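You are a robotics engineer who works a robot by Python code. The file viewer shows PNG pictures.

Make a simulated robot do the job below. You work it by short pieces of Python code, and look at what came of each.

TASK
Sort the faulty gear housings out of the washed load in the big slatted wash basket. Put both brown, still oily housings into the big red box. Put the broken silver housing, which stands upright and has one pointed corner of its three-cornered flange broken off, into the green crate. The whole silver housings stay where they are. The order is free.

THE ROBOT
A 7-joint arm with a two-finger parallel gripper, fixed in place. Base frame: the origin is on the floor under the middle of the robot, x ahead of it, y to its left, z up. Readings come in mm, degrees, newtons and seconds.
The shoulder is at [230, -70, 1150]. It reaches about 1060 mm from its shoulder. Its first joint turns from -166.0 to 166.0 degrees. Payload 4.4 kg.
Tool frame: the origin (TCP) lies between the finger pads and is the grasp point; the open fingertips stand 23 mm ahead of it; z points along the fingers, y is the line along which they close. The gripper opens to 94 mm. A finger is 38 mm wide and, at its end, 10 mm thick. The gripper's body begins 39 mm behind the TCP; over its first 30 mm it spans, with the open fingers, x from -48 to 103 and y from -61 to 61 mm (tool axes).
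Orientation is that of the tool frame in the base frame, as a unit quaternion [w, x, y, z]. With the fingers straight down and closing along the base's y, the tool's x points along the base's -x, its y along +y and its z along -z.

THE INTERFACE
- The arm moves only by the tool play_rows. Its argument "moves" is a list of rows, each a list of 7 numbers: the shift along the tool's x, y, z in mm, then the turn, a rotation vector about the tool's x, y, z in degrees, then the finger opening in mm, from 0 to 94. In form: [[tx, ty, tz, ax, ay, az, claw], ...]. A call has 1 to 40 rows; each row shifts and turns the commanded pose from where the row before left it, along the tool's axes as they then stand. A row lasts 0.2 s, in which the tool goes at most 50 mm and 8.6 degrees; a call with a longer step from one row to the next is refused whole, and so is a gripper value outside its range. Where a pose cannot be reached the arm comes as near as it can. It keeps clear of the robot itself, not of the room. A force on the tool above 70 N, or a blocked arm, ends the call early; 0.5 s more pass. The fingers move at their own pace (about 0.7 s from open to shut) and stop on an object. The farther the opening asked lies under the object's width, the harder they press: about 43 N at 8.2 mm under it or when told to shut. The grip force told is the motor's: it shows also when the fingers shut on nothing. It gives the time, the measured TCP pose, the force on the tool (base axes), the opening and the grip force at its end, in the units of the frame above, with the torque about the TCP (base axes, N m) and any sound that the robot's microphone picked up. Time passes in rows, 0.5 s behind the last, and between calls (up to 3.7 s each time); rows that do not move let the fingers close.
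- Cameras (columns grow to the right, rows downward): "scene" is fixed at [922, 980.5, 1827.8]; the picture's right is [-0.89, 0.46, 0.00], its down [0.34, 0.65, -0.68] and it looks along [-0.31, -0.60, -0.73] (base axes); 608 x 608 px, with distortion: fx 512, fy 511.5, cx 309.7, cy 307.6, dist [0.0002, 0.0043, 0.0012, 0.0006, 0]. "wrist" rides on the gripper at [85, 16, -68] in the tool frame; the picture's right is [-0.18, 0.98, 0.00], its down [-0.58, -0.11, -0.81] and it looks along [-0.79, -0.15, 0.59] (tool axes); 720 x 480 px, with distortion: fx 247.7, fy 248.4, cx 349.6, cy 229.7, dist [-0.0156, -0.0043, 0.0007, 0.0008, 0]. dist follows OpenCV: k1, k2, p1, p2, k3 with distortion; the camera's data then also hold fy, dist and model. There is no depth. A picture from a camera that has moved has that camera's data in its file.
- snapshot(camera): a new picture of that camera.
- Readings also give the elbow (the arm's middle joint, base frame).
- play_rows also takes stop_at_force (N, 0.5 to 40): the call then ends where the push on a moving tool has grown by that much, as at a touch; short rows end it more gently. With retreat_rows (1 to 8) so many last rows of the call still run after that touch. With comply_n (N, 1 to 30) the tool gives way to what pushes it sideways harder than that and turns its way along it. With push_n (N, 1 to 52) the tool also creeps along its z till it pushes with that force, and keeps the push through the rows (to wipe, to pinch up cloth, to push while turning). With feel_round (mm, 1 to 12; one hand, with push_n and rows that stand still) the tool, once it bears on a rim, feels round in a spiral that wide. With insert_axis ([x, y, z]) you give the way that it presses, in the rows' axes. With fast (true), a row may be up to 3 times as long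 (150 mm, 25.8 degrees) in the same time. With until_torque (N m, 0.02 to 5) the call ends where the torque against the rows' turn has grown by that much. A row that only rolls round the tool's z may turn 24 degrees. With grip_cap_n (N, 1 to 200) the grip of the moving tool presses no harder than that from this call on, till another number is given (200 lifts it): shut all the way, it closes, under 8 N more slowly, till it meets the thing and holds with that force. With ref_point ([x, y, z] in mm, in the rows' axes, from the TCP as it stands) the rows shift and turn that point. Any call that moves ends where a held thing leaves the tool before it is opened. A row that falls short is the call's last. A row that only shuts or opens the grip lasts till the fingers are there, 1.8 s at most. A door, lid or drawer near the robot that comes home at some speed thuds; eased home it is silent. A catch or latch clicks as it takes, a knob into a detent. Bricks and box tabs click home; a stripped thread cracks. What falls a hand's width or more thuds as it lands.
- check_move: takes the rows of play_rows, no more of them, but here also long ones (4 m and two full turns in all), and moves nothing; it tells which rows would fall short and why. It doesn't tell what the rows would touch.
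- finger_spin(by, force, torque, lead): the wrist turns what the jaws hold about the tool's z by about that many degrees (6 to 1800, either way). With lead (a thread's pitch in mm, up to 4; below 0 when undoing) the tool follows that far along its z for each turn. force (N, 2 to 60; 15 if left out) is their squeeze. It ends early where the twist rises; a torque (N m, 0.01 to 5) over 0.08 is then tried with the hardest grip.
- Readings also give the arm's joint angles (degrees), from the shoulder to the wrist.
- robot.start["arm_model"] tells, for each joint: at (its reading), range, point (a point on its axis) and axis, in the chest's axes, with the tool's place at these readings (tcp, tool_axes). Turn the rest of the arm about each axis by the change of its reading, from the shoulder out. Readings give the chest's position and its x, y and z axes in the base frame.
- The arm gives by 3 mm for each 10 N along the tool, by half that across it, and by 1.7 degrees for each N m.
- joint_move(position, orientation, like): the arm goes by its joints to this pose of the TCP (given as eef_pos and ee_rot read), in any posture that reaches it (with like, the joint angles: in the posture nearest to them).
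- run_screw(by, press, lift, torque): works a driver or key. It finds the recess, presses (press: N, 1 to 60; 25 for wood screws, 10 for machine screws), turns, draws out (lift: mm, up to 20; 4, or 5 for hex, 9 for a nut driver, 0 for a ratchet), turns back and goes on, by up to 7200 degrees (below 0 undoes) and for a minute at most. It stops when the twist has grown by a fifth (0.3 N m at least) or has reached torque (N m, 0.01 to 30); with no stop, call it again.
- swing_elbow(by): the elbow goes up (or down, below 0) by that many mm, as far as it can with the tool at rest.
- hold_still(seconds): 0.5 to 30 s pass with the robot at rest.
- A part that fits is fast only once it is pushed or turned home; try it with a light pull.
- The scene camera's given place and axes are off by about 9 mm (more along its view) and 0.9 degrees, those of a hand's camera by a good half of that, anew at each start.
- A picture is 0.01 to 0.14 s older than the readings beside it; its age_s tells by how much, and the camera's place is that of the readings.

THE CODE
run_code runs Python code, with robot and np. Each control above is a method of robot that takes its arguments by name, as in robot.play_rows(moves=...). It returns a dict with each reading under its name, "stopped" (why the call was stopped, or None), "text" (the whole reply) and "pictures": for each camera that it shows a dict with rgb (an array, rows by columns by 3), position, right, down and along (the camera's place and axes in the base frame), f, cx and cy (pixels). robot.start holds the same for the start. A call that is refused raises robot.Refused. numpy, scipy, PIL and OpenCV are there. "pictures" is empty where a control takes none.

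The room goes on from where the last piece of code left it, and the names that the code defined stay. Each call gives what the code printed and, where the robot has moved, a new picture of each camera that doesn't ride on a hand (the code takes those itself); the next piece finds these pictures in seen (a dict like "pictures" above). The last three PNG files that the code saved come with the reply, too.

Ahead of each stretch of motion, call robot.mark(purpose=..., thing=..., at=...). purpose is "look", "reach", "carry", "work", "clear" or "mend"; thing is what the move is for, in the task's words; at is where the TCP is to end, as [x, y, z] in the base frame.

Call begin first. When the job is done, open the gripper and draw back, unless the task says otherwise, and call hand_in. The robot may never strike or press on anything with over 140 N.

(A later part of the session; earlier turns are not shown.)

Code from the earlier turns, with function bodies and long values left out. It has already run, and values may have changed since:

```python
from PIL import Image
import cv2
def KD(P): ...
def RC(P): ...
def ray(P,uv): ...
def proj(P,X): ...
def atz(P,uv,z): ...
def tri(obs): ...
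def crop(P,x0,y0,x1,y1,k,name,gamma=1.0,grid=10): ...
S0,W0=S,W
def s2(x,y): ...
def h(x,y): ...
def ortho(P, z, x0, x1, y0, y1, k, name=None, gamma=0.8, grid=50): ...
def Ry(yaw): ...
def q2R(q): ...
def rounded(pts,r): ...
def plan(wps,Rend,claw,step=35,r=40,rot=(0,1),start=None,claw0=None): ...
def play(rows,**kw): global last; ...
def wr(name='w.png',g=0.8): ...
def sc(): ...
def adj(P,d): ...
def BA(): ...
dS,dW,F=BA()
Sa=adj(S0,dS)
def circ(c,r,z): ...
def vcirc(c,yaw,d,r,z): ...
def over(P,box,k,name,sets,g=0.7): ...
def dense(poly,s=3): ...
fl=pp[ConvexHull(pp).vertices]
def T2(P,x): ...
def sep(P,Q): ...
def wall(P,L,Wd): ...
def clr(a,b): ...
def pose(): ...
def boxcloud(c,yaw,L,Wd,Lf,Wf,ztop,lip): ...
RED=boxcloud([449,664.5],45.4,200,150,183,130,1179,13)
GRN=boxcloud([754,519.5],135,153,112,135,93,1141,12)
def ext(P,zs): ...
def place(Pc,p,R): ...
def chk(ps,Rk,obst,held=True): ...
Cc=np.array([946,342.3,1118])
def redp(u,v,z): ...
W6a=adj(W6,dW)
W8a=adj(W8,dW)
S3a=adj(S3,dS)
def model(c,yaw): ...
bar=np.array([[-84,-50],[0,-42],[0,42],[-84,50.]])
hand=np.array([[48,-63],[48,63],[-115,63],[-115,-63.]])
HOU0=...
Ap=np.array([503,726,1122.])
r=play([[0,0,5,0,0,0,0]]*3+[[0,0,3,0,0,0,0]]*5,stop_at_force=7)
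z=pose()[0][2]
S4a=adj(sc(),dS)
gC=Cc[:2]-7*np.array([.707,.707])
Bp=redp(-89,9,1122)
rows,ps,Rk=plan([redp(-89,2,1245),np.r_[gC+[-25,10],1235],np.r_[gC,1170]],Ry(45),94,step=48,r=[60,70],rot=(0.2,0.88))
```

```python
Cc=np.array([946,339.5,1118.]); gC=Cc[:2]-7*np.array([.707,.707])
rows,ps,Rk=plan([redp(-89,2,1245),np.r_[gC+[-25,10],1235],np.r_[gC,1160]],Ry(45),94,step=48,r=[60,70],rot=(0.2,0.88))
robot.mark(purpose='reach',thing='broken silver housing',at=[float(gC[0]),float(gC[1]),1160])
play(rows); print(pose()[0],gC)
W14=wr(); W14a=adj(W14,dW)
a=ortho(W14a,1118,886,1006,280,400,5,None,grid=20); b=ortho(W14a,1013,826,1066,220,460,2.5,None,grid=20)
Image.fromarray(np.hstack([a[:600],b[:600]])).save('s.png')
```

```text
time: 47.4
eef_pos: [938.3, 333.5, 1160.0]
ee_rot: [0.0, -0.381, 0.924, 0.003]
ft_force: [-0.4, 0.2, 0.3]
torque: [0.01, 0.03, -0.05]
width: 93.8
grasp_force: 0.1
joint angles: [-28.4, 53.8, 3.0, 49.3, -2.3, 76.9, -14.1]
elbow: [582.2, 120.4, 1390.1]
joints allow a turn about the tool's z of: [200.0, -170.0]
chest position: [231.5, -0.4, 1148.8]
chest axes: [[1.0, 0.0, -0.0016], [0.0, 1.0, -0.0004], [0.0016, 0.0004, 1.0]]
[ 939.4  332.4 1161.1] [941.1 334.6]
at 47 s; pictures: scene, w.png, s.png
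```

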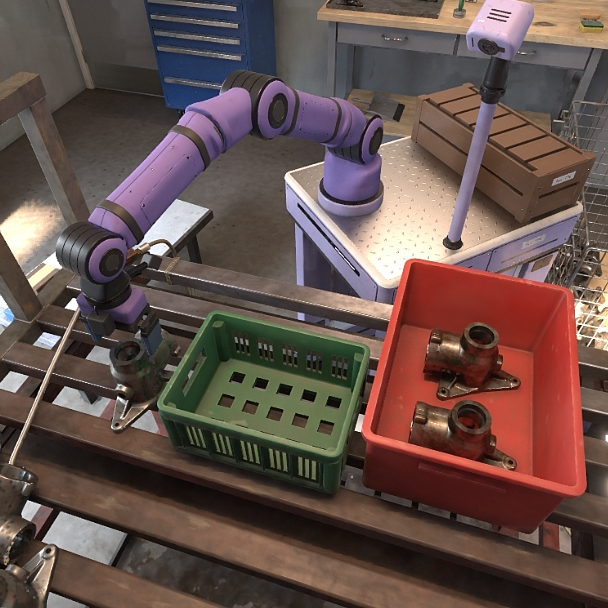

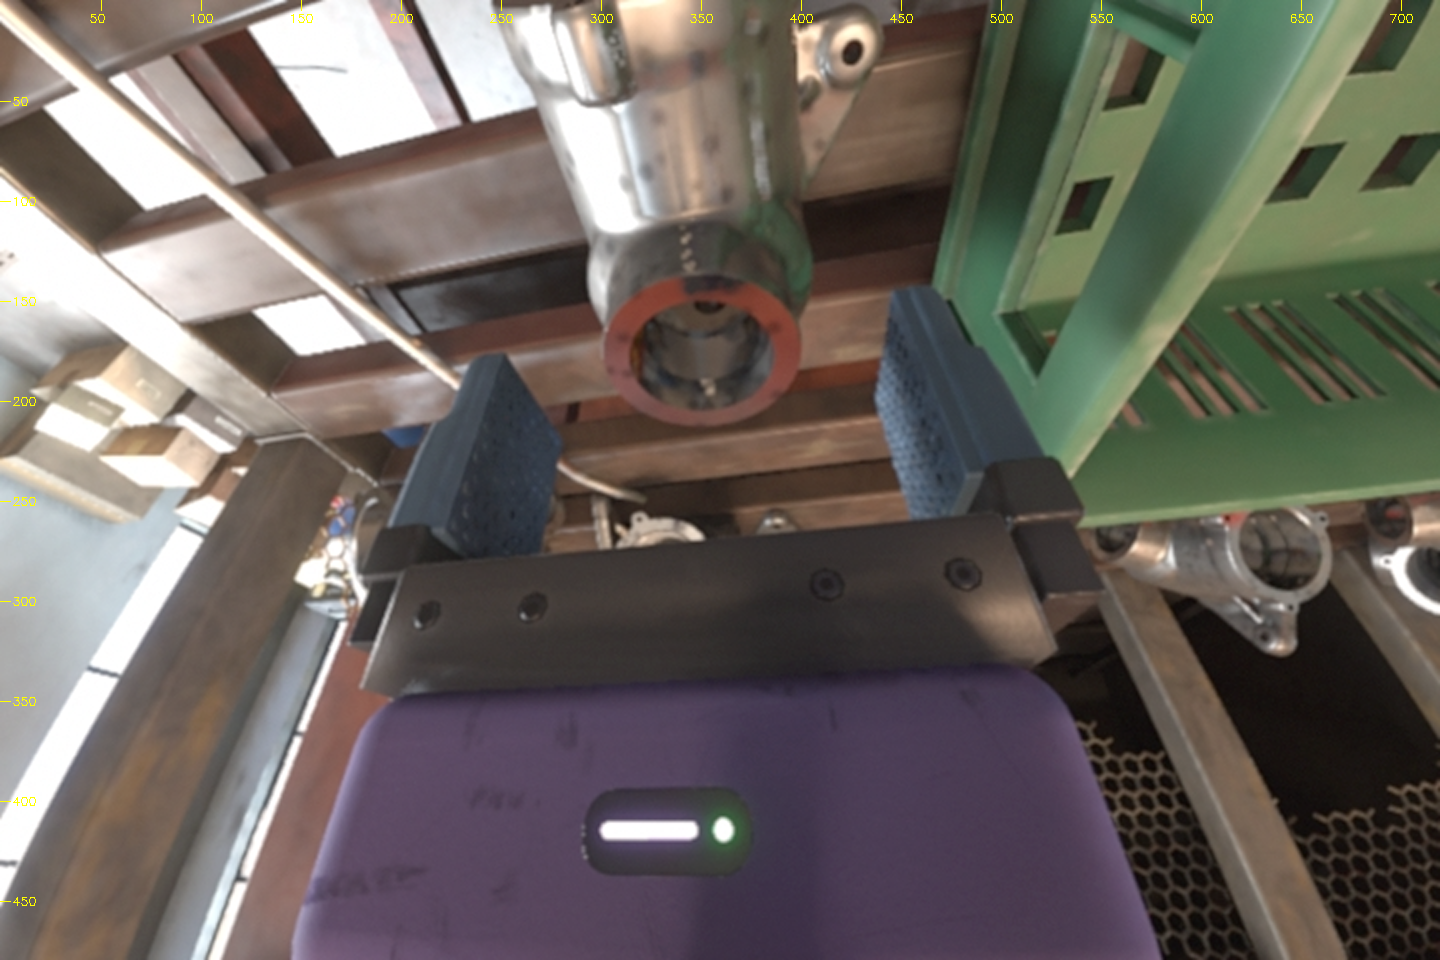

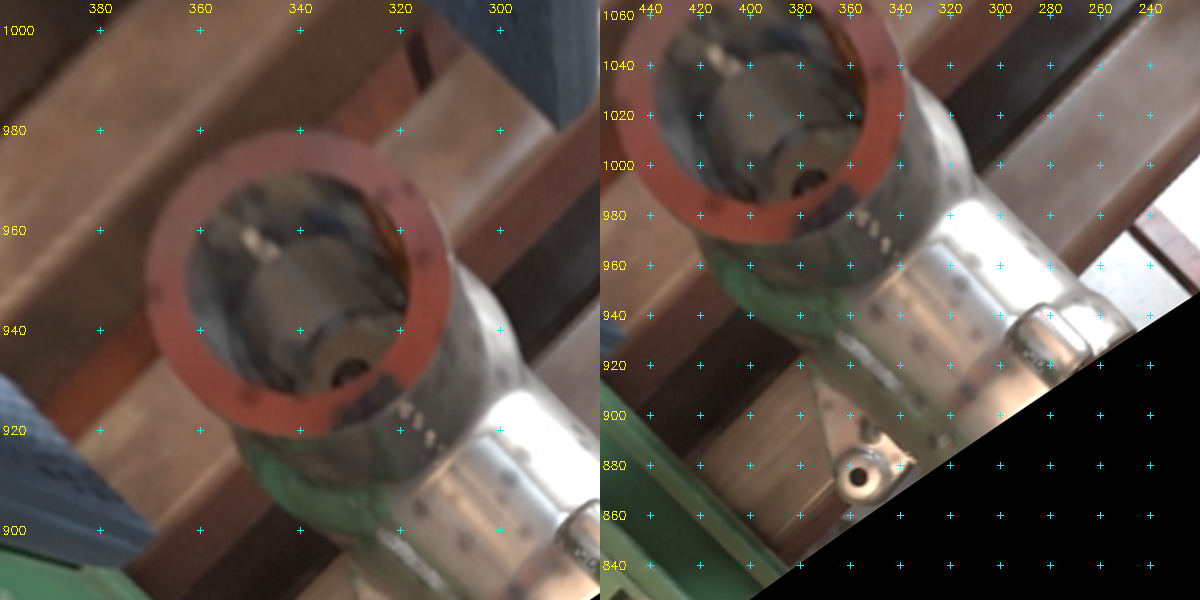

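```python
Cc=np.array([948.5,340,1118.5]); gC=Cc[:2]-7*np.array([.707,.707])
p,R=pose(); d=np.r_[gC,1085]-np.array([940,333,1160.5])
fz=np.array([10,20,21,14,7,3.5]); fz/=fz.sum(); fx=np.array([.4,.5,.1,0,0,0])
rows=[[float(x) for x in Ry(45).inv().apply([d[0]*a,d[1]*a,d[2]*b])]+[0,0,0,94] for a,b in zip(fx,fz)]
robot.mark(purpose='reach',thing='broken silver housing',at=[float(gC[0]),float(gC[1]),1085])
r=play(rows+[[0,0,0,0,0,0,94],[0,0,0,0,0,0,0],[0,0,0,0,0,0,0]])
print(pose()[0]); W15=wr('s.png')
if not r['stopped'] and 74<r['width']<83:
    robot.mark(purpose='carry',thing='broken silver housing to the green crate',at=[760,525,1090])
    play([[0,0,-d,0,0,0,0] for d in (2,4,6,6)])
    print(pose()[0]); W16=wr()
a=ortho(S4a,1140,540,980,300,740,1.8,None); b=ortho(W8a,1140,540,980,300,740,1.8,None)
c=ortho(S4a,1006,540,980,300,740,1.8,None); e=ortho(W8a,1006,540,980,300,740,1.8,None)
Image.fromarray(np.vstack([np.hstack([a,b]),np.hstack([c,e])])).save('s2.png')
```

```text
time: 49.7
eef_pos: [941.4, 334.5, 1085.3]
ee_rot: [-0.001, -0.381, 0.925, 0.0]
ft_force: [0.1, -0.5, 0.0]
mean force: [0.36, -0.38, 0.61]
torque: [0.45, 0.07, 0.11]
width: 79.8
grasp_force: 42.9
joint angles: [-29.2, 57.0, 1.0, 53.3, -0.9, 69.8, -14.7]
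elbow: [592.7, 136.8, 1368.3]
joints allow a turn about the tool's z of: [210.0, -170.0]
chest position: [231.5, -0.4, 1148.8]
chest axes: [[1.0, 0.0001, -0.0016], [-0.0001, 1.0, -0.0004], [0.0016, 0.0004, 1.0]]
[ 941.6  334.4 1085.5]
time: 50.9
eef_pos: [941.4, 334.6, 1102.4]
ee_rot: [-0.001, -0.381, 0.925, 0.0]
ft_force: [-0.7, 0.4, -11.5]
torque: [-0.01, -0.03, -0.03]
width: 79.8
grasp_force: 42.9
joint angles: [-29.3, 56.3, 1.1, 52.3, -0.9, 71.5, -14.6]
elbow: [590.6, 134.3, 1373.5]
joints allow a turn about the tool's z of: [200.0, -170.0]
chest position: [231.9, -0.2, 1148.7]
chest axes: [[1.0, 0.0, -0.002], [0.0, 1.0, -0.0006], [0.002, 0.0006, 1.0]]
[ 941.   336.1 1102.7]
at 51 s; pictures: scene, s.png, w.png, s2.png
```

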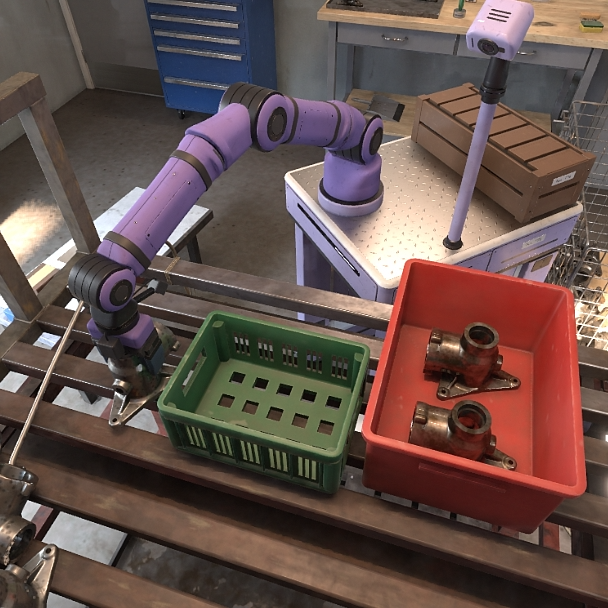

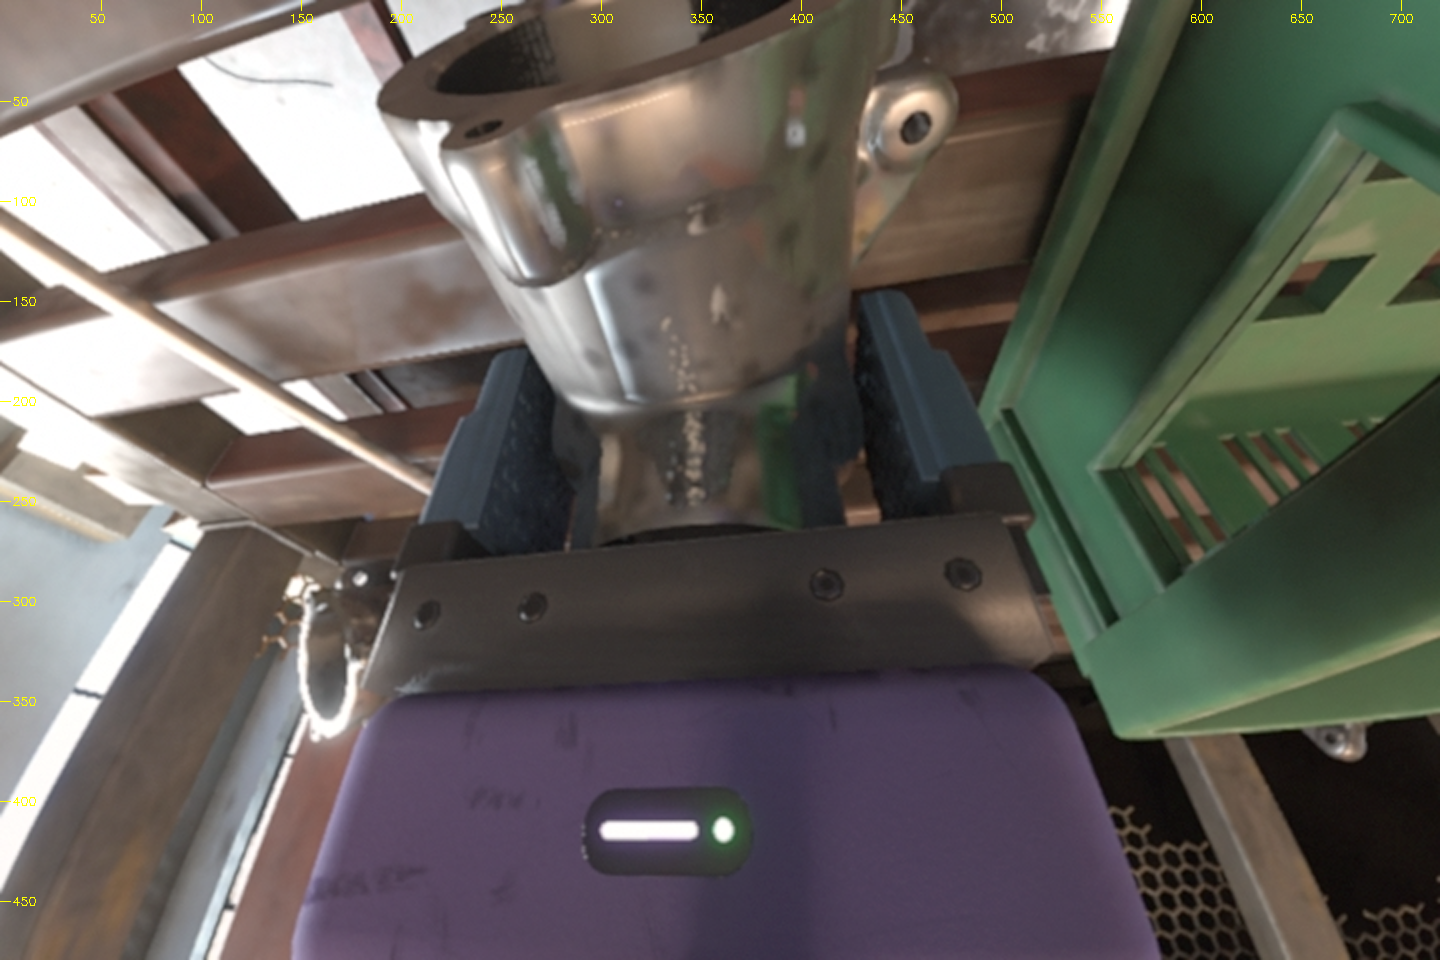

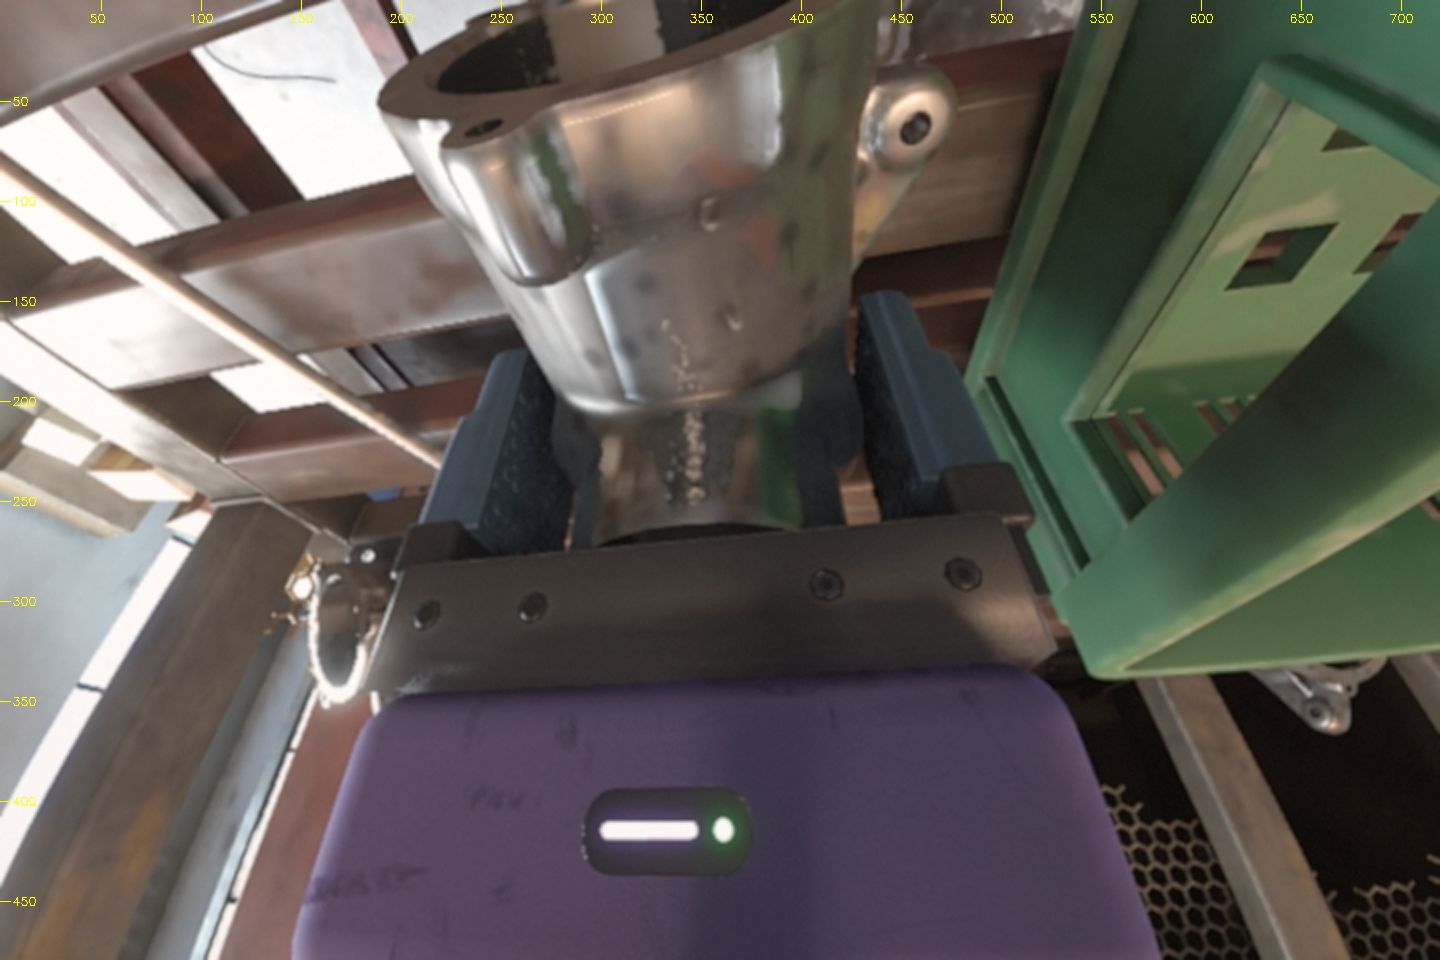

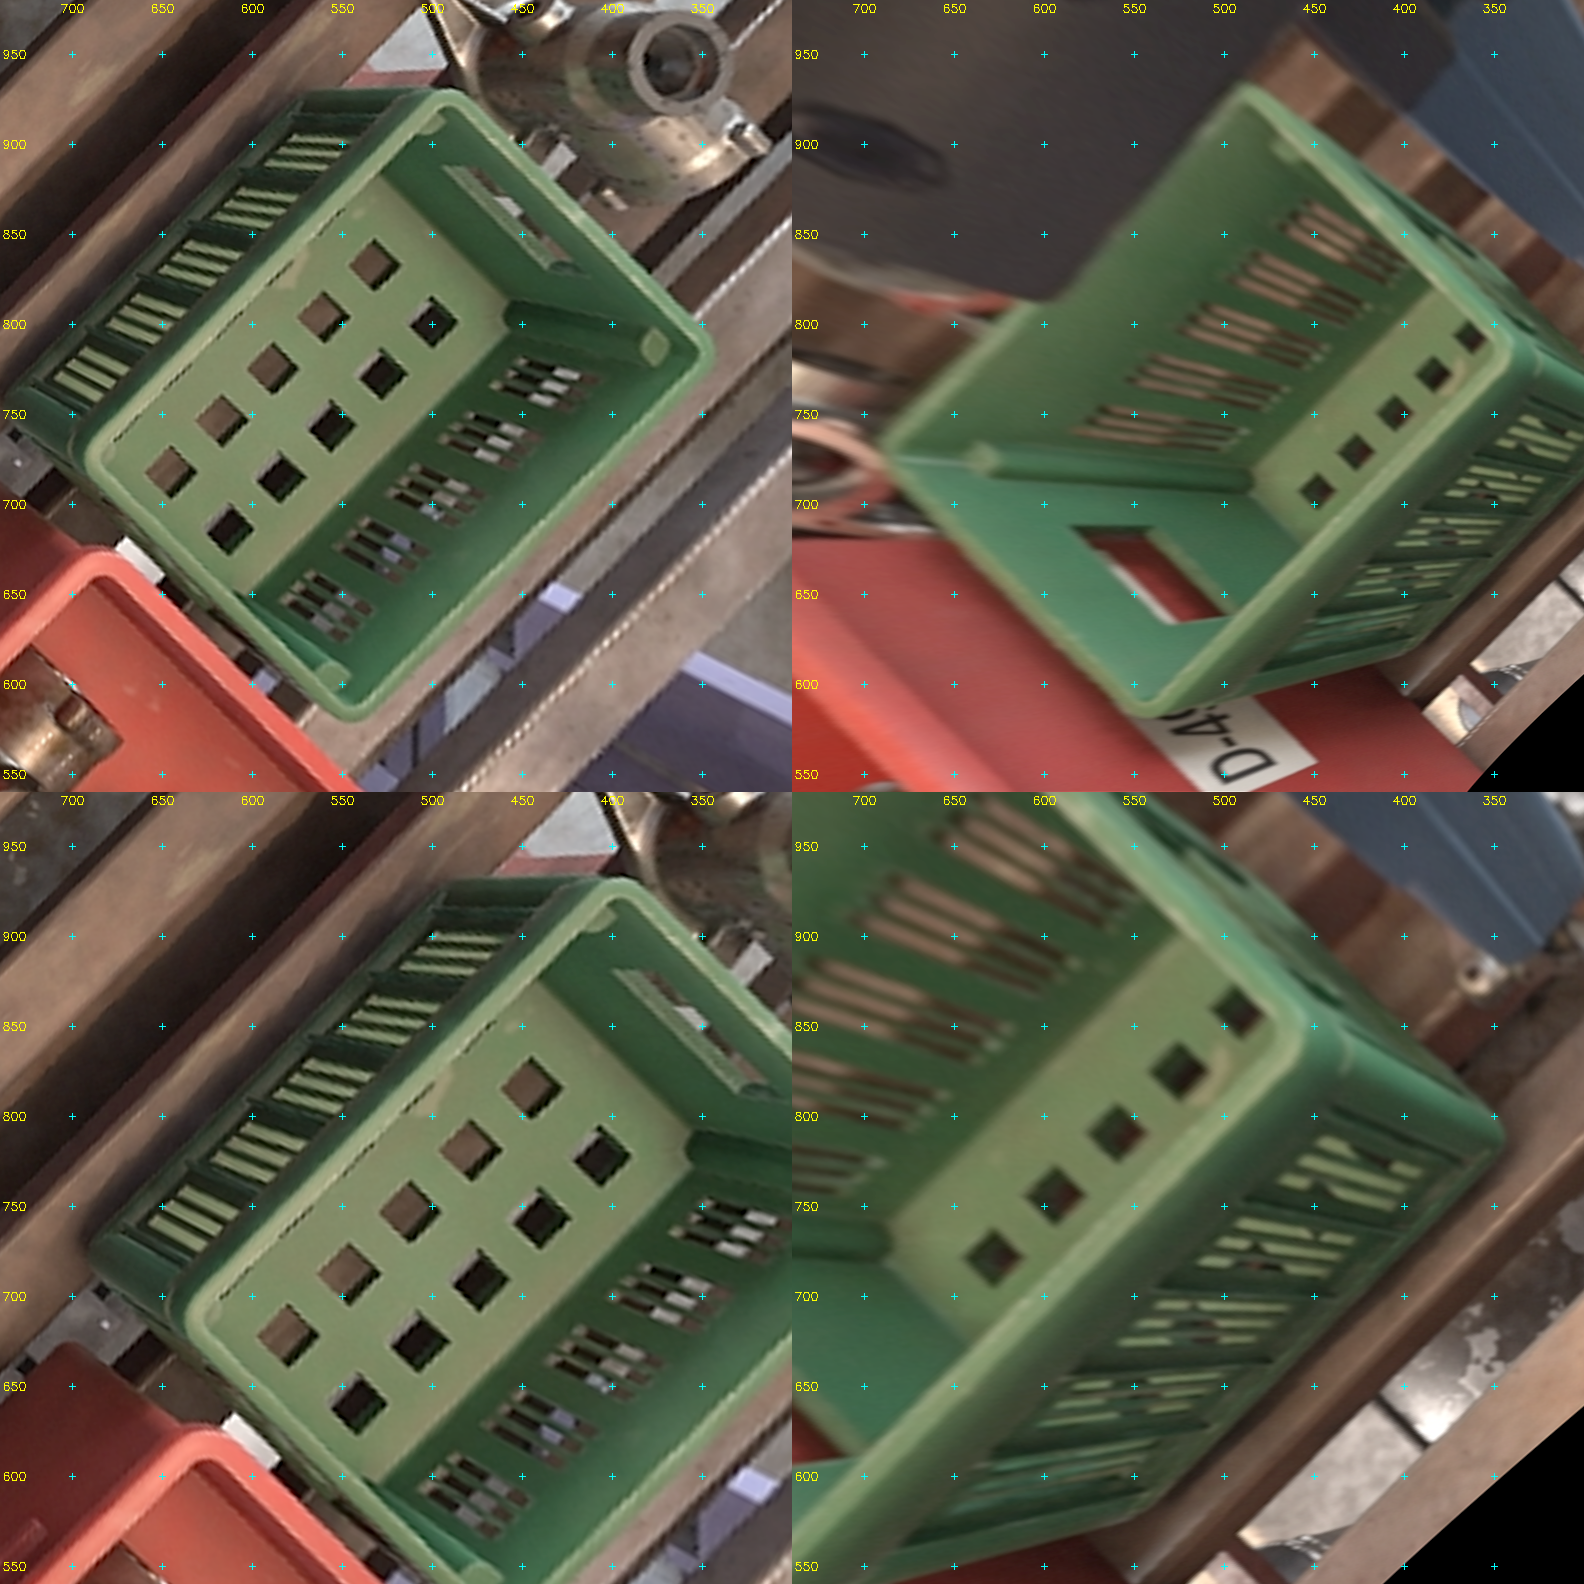

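```python
GRN=boxcloud([755,517.5],135.9,148,107,137,96,1141,9)
HOU=HOU0+[9,0,33]
rows,ps,Rk=plan([[936,326,1258],[760,522,1258],[760,522,1118]],Ry(135.6),0,step=28,r=[50,45],rot=(0.26,0.74))
chk(ps,Rk,dict(red=RED,grn=GRN))
print(len(rows),robot.check_move(moves=rows)['text'])
```

```text
[ 940.9  335.9 1106.5] {'red': 367, 'grn': 46} reach 829
[ 940.7  335.5 1112.8] {'red': 367, 'grn': 46} reach 830
[ 940.4  334.9 1121.6] {'red': 367, 'grn': 46} reach 831
[ 940.1  334.1 1133. ] {'red': 367, 'grn': 46} reach 833
[ 939.6  333.2 1146.9] {'red': 365, 'grn': 46} reach 834
[ 939.1  332.2 1163.3] {'red': 362, 'grn': 46} reach 837
[ 938.5  330.9 1182.2] {'red': 360, 'grn': 38} reach 841
[ 937.8  329.6 1202.5] {'red': 358, 'grn': 37} reach 845
[ 936.3  329.2 1222.6] {'red': 356, 'grn': 36} reach 849
[ 930.6  333.7 1241.3] {'red': 349, 'grn': 34} reach 852
[ 919.5  344.8 1253.7] {'red': 338, 'grn': 33} reach 852
[ 906.1  359.3 1257.9] {'red': 324, 'grn': 32} reach 850
[ 892.5  374.4 1258. ] {'red': 310, 'grn': 32} reach 847
[ 879.   389.5 1258. ] {'red': 288, 'grn': 32} reach 845
[ 865.5  404.5 1258. ] {'red': 258, 'grn': 32} reach 843
[ 851.9  419.6 1258. ] {'red': 228, 'grn': 32} reach 841
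[ 838.4  434.7 1258. ] {'red': 200, 'grn': 32} reach 840
[ 824.9  449.7 1258. ] {'red': 173, 'grn': 32} reach 840
[ 811.3  464.8 1258. ] {'red': 147, 'grn': 32} reach 840
[ 797.8  479.9 1258. ] {'red': 123, 'grn': 33} reach 840
[ 784.3  495.  1257.5] {'red': 100, 'grn': 38} reach 841
[ 771.5  509.2 1251.4] {'red': 80, 'grn': 31} reach 840
[ 762.8  518.9 1236.3] {'red': 67, 'grn': 19} reach 837
[ 760.1  521.9 1216.6] {'red': 64, 'grn': 15} reach 831
[ 760.   522.  1196.3] {'red': 66, 'grn': 15} reach 825
[ 760.   522.  1177.6] {'red': 75, 'grn': 15} reach 820
[ 760.   522.  1161.3] {'red': 79, 'grn': 15} reach 817
[ 760.   522.  1147.6] {'red': 79, 'grn': 14} reach 814
[ 760.   522.  1136.4] {'red': 80, 'grn': 14} reach 811
[ 760.   522.  1127.7] {'red': 80, 'grn': 14} reach 810
[ 760.   522.  1121.6] {'red': 81, 'grn': 14} reach 808
[ 760.  522. 1118.] {'red': 81, 'grn': 14} reach 808
32 every row is in reach
at 51 s; pictures: scene
```

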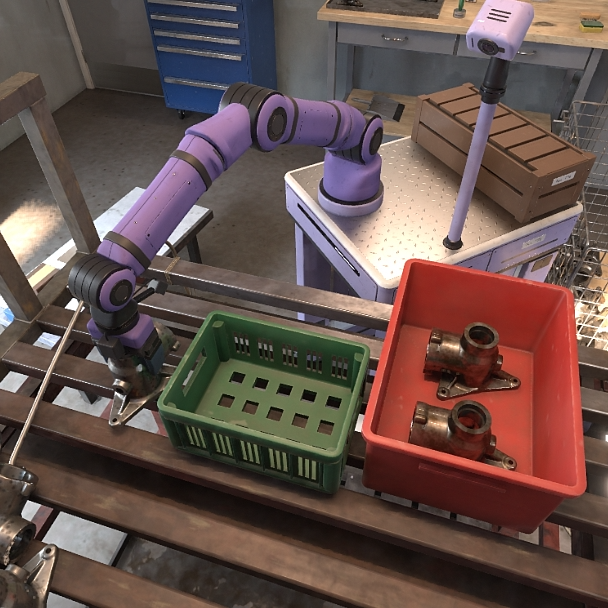

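```python
robot.mark(purpose='carry',thing='broken silver housing to the green crate',at=[760,522,1097])
r=play(rows); print(pose()[0])
if not r['stopped'] and r['ft_force'][2]<-9:
    r=play([[0,0,5,0,0,0,0]]*3+[[0,0,3,0,0,0,0]]*8,stop_at_force=7); print(pose()[0])
W17=wr()
crop(sc(),140,270,390,510,4,'s.png',0.7,20)
```

```text
time: 58.3
eef_pos: [759.9, 522.1, 1117.0]
ee_rot: [0.0, 0.925, -0.379, 0.002]
ft_force: [1.0, -0.3, -11.0]
torque: [0.02, -0.03, 0.02]
width: 79.8
grasp_force: 43.0
joint angles: [-39.7, 52.5, 18.1, 60.0, -15.3, 69.5, -79.0]
elbow: [526.6, 191.6, 1403.3]
joints allow a turn about the tool's z of: [280.0, -110.0]
chest position: [231.6, 0.1, 1148.8]
chest axes: [[1.0, 0.0, -0.0017], [0.0, 1.0, -0.0009], [0.0017, 0.0009, 1.0]]
[ 759.9  521.5 1117.4]
time: 60.3
eef_pos: [760.1, 521.9, 1098.4]
ee_rot: [0.003, 0.925, -0.38, 0.002]
ft_force: [-0.9, 0.6, -10.3]
torque: [0.02, -0.11, -0.01]
width: 79.8
grasp_force: 42.6
joint angles: [-39.8, 53.6, 17.8, 60.6, -15.8, 67.9, -78.7]
elbow: [528.9, 194.0, 1394.5]
joints allow a turn about the tool's z of: [280.0, -110.0]
chest position: [231.5, 0.1, 1148.8]
chest axes: [[1.0, 0.0, -0.0017], [0.0, 1.0, -0.0009], [0.0017, 0.0009, 1.0]]
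stopped in row 7: the force on the tool changed by as much as was asked; the commanded pose now lies on the row's line, as far along as the tool got
[ 760.1  521.2 1098.1]
at 60 s; pictures: scene, w.png, s.png
```

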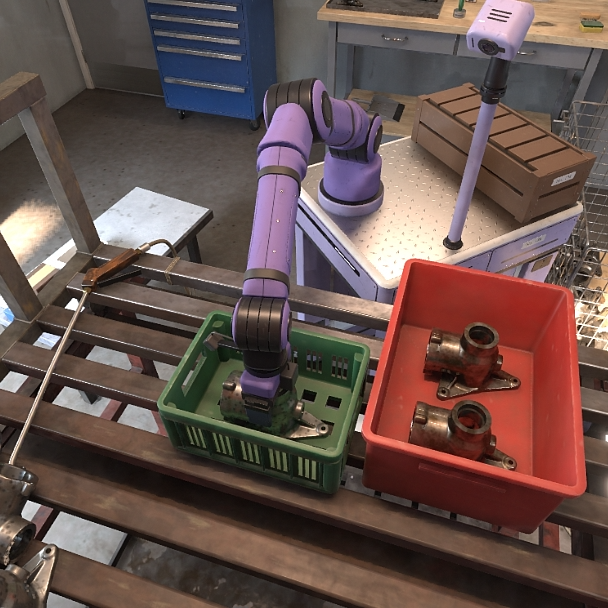

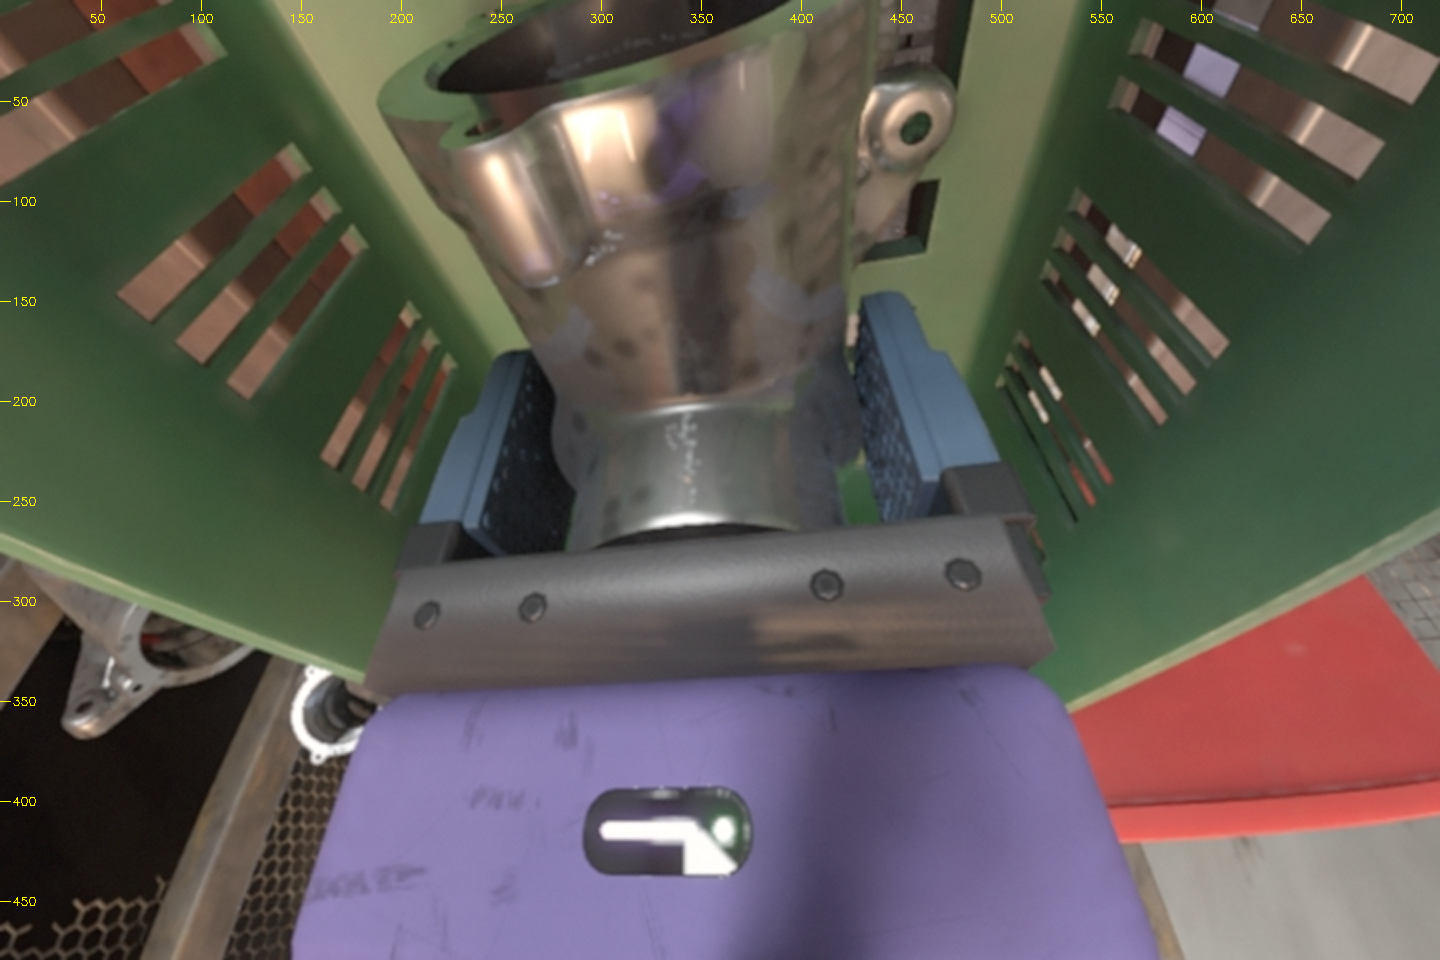

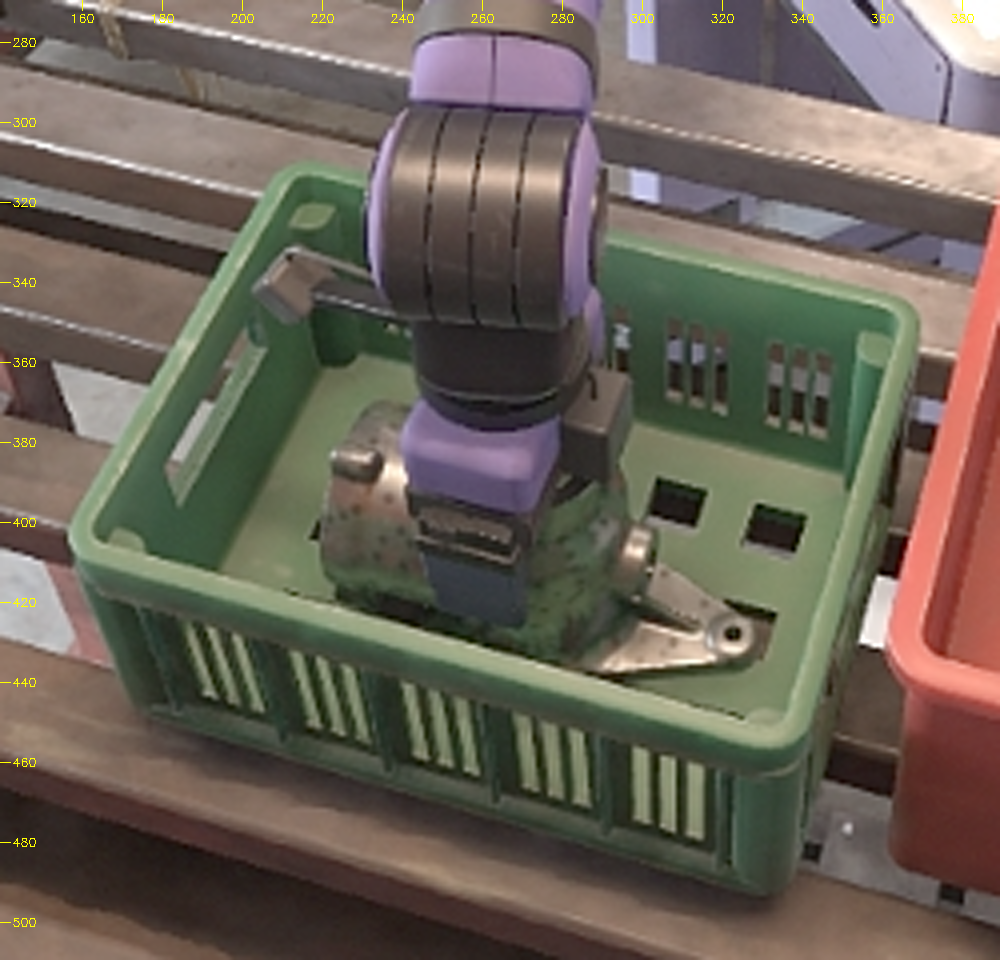

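```python
robot.mark(purpose='clear',thing='broken silver housing in the green crate',at=[700,450,1290])
r=play([[0,0,2.2,0,0,0,0],[0,0,0,0,0,0,94]])
if r['width']>90 and np.linalg.norm(r['ft_force'])<4:
    p,R=pose()
    rows,ps,Rk=plan([[p[0],p[1],1225],[700,450,1290]],R,94,step=40,r=45)
    play(rows)
W18=wr()
S5=sc(); crop(S5,140,240,600,540,3,'s.png',0.7,20)
Image.fromarray(np.hstack([S0['rgb'],S5['rgb'],cv2.absdiff(S0['rgb'],S5['rgb'])])).save('s2.png')
```

```text
time: 61.9
eef_pos: [759.5, 521.2, 1094.6]
ee_rot: [-0.002, 0.925, -0.379, 0.002]
ft_force: [0.6, -0.1, -0.9]
torque: [0.02, -0.01, 0.01]
width: 93.6
grasp_force: 0.0
joint angles: [-39.7, 53.5, 17.9, 61.1, -15.8, 67.1, -78.7]
elbow: [530.4, 196.3, 1394.6]
joints allow a turn about the tool's z of: [280.0, -110.0]
chest position: [231.2, -0.1, 1148.9]
chest axes: [[1.0, 0.0, -0.0014], [0.0, 1.0, -0.0007], [0.0014, 0.0007, 1.0]]
time: 64.0
eef_pos: [700.2, 449.6, 1290.5]
ee_rot: [-0.003, 0.925, -0.379, 0.002]
ft_force: [-0.1, -0.2, 0.2]
torque: [-0.01, 0.04, -0.03]
width: 93.6
grasp_force: 0.0
joint angles: [-35.6, 33.7, 21.0, 70.8, -12.0, 77.2, -79.5]
elbow: [459.6, 111.3, 1515.7]
joints allow a turn about the tool's z of: [280.0, -110.0]
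chest position: [231.1, -0.3, 1148.9]
chest axes: [[1.0, 0.0, -0.0013], [0.0, 1.0, -0.0005], [0.0013, 0.0005, 1.0]]
at 64 s; pictures: scene, w.png, s.png, s2.png
```

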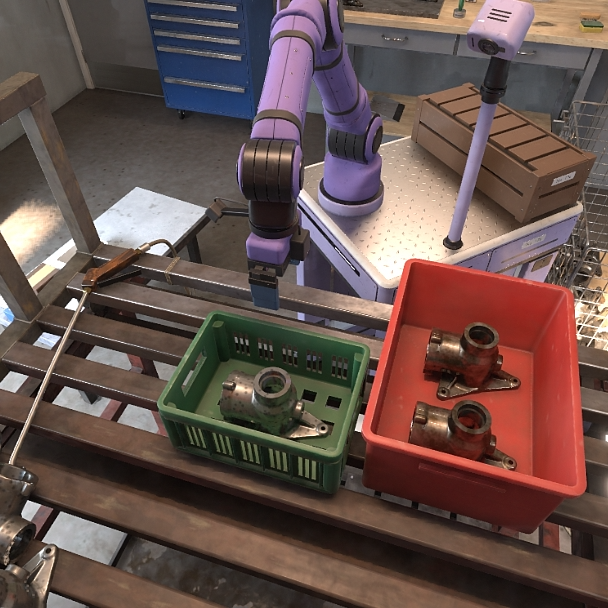

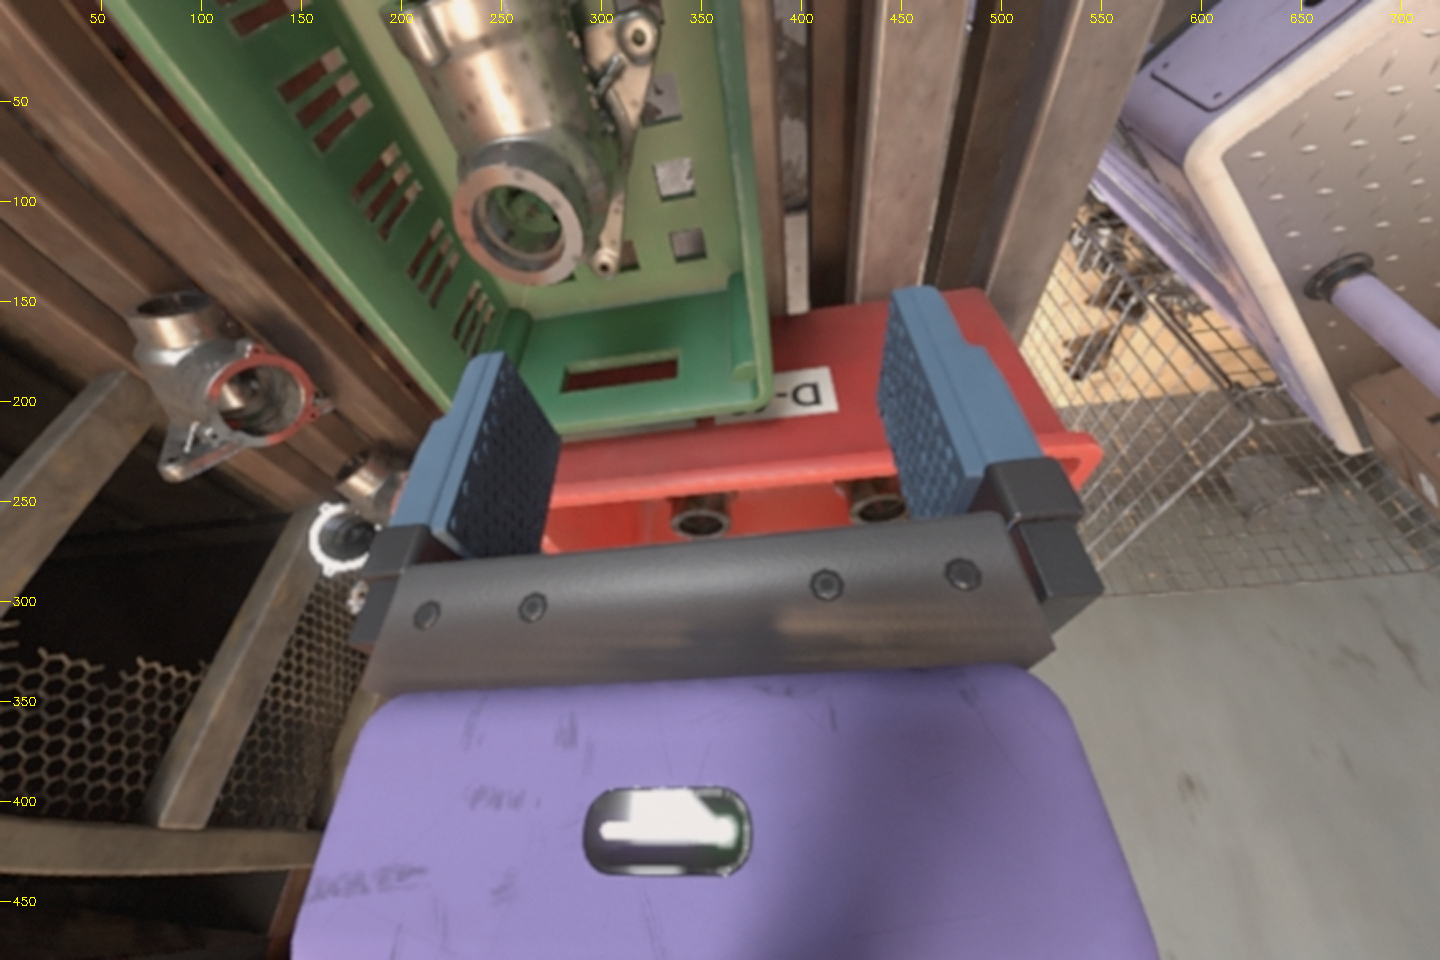

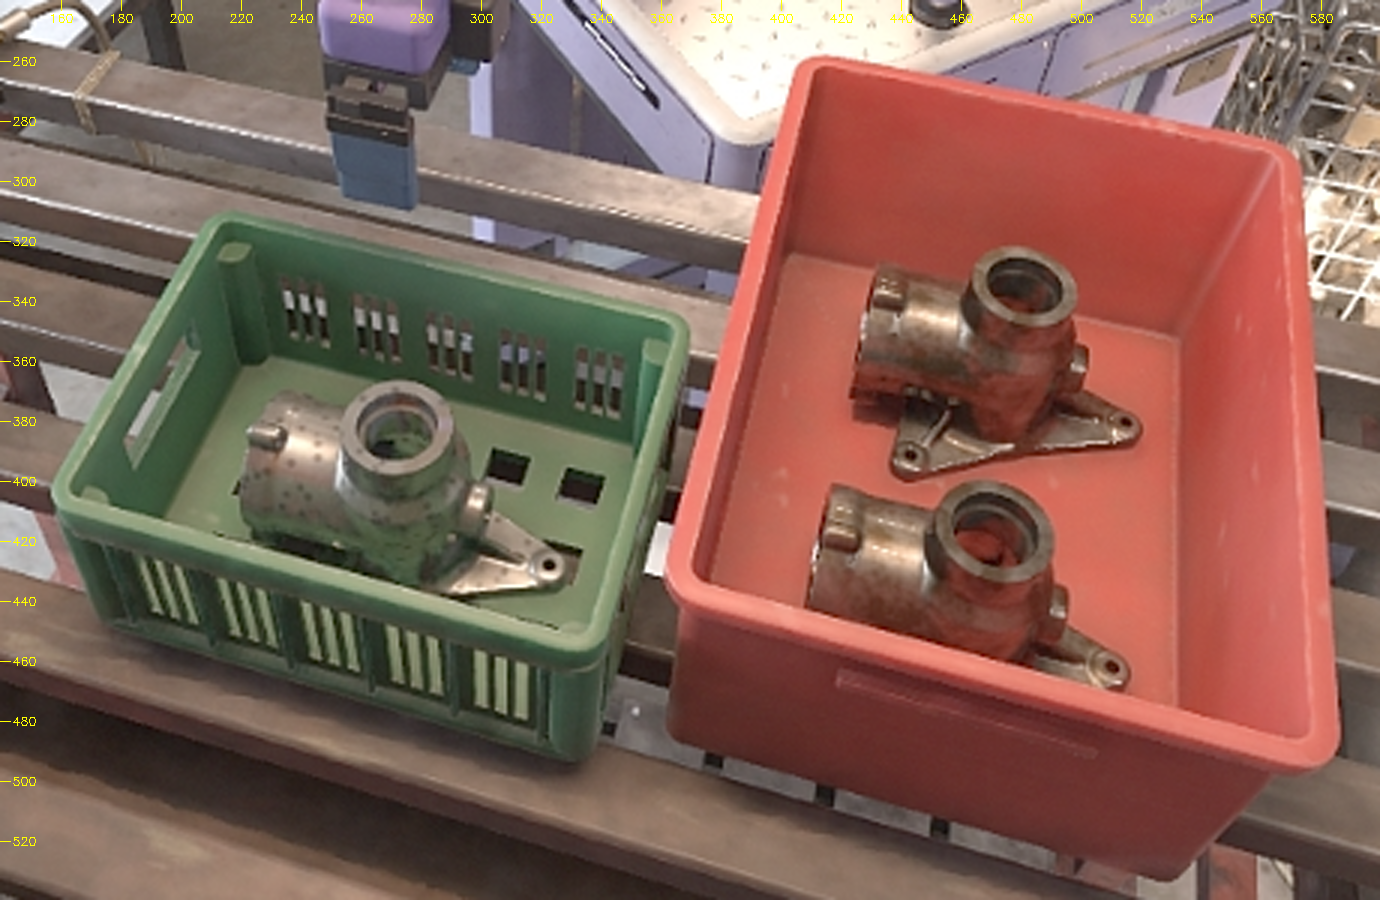

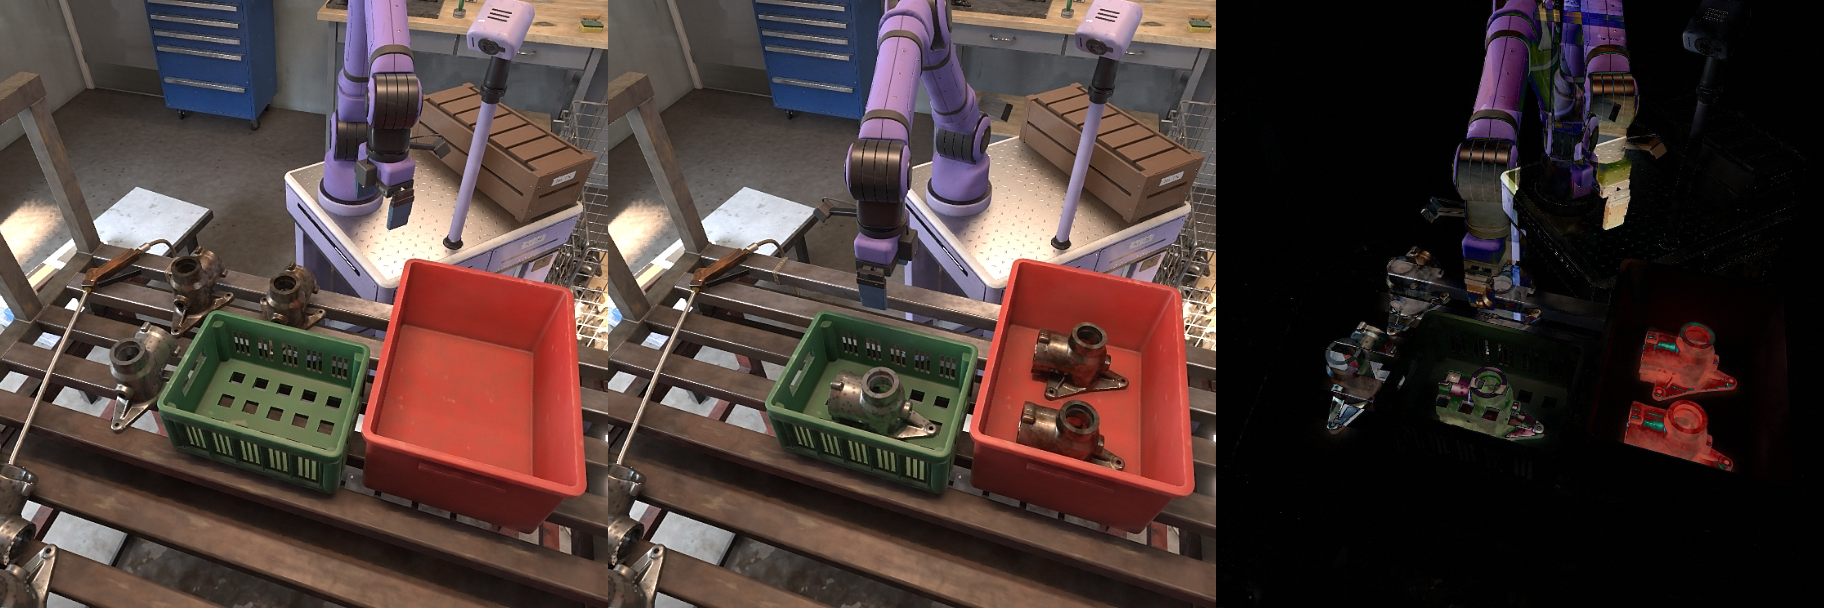

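Request:
hand_in()

```text
Handed in.
```

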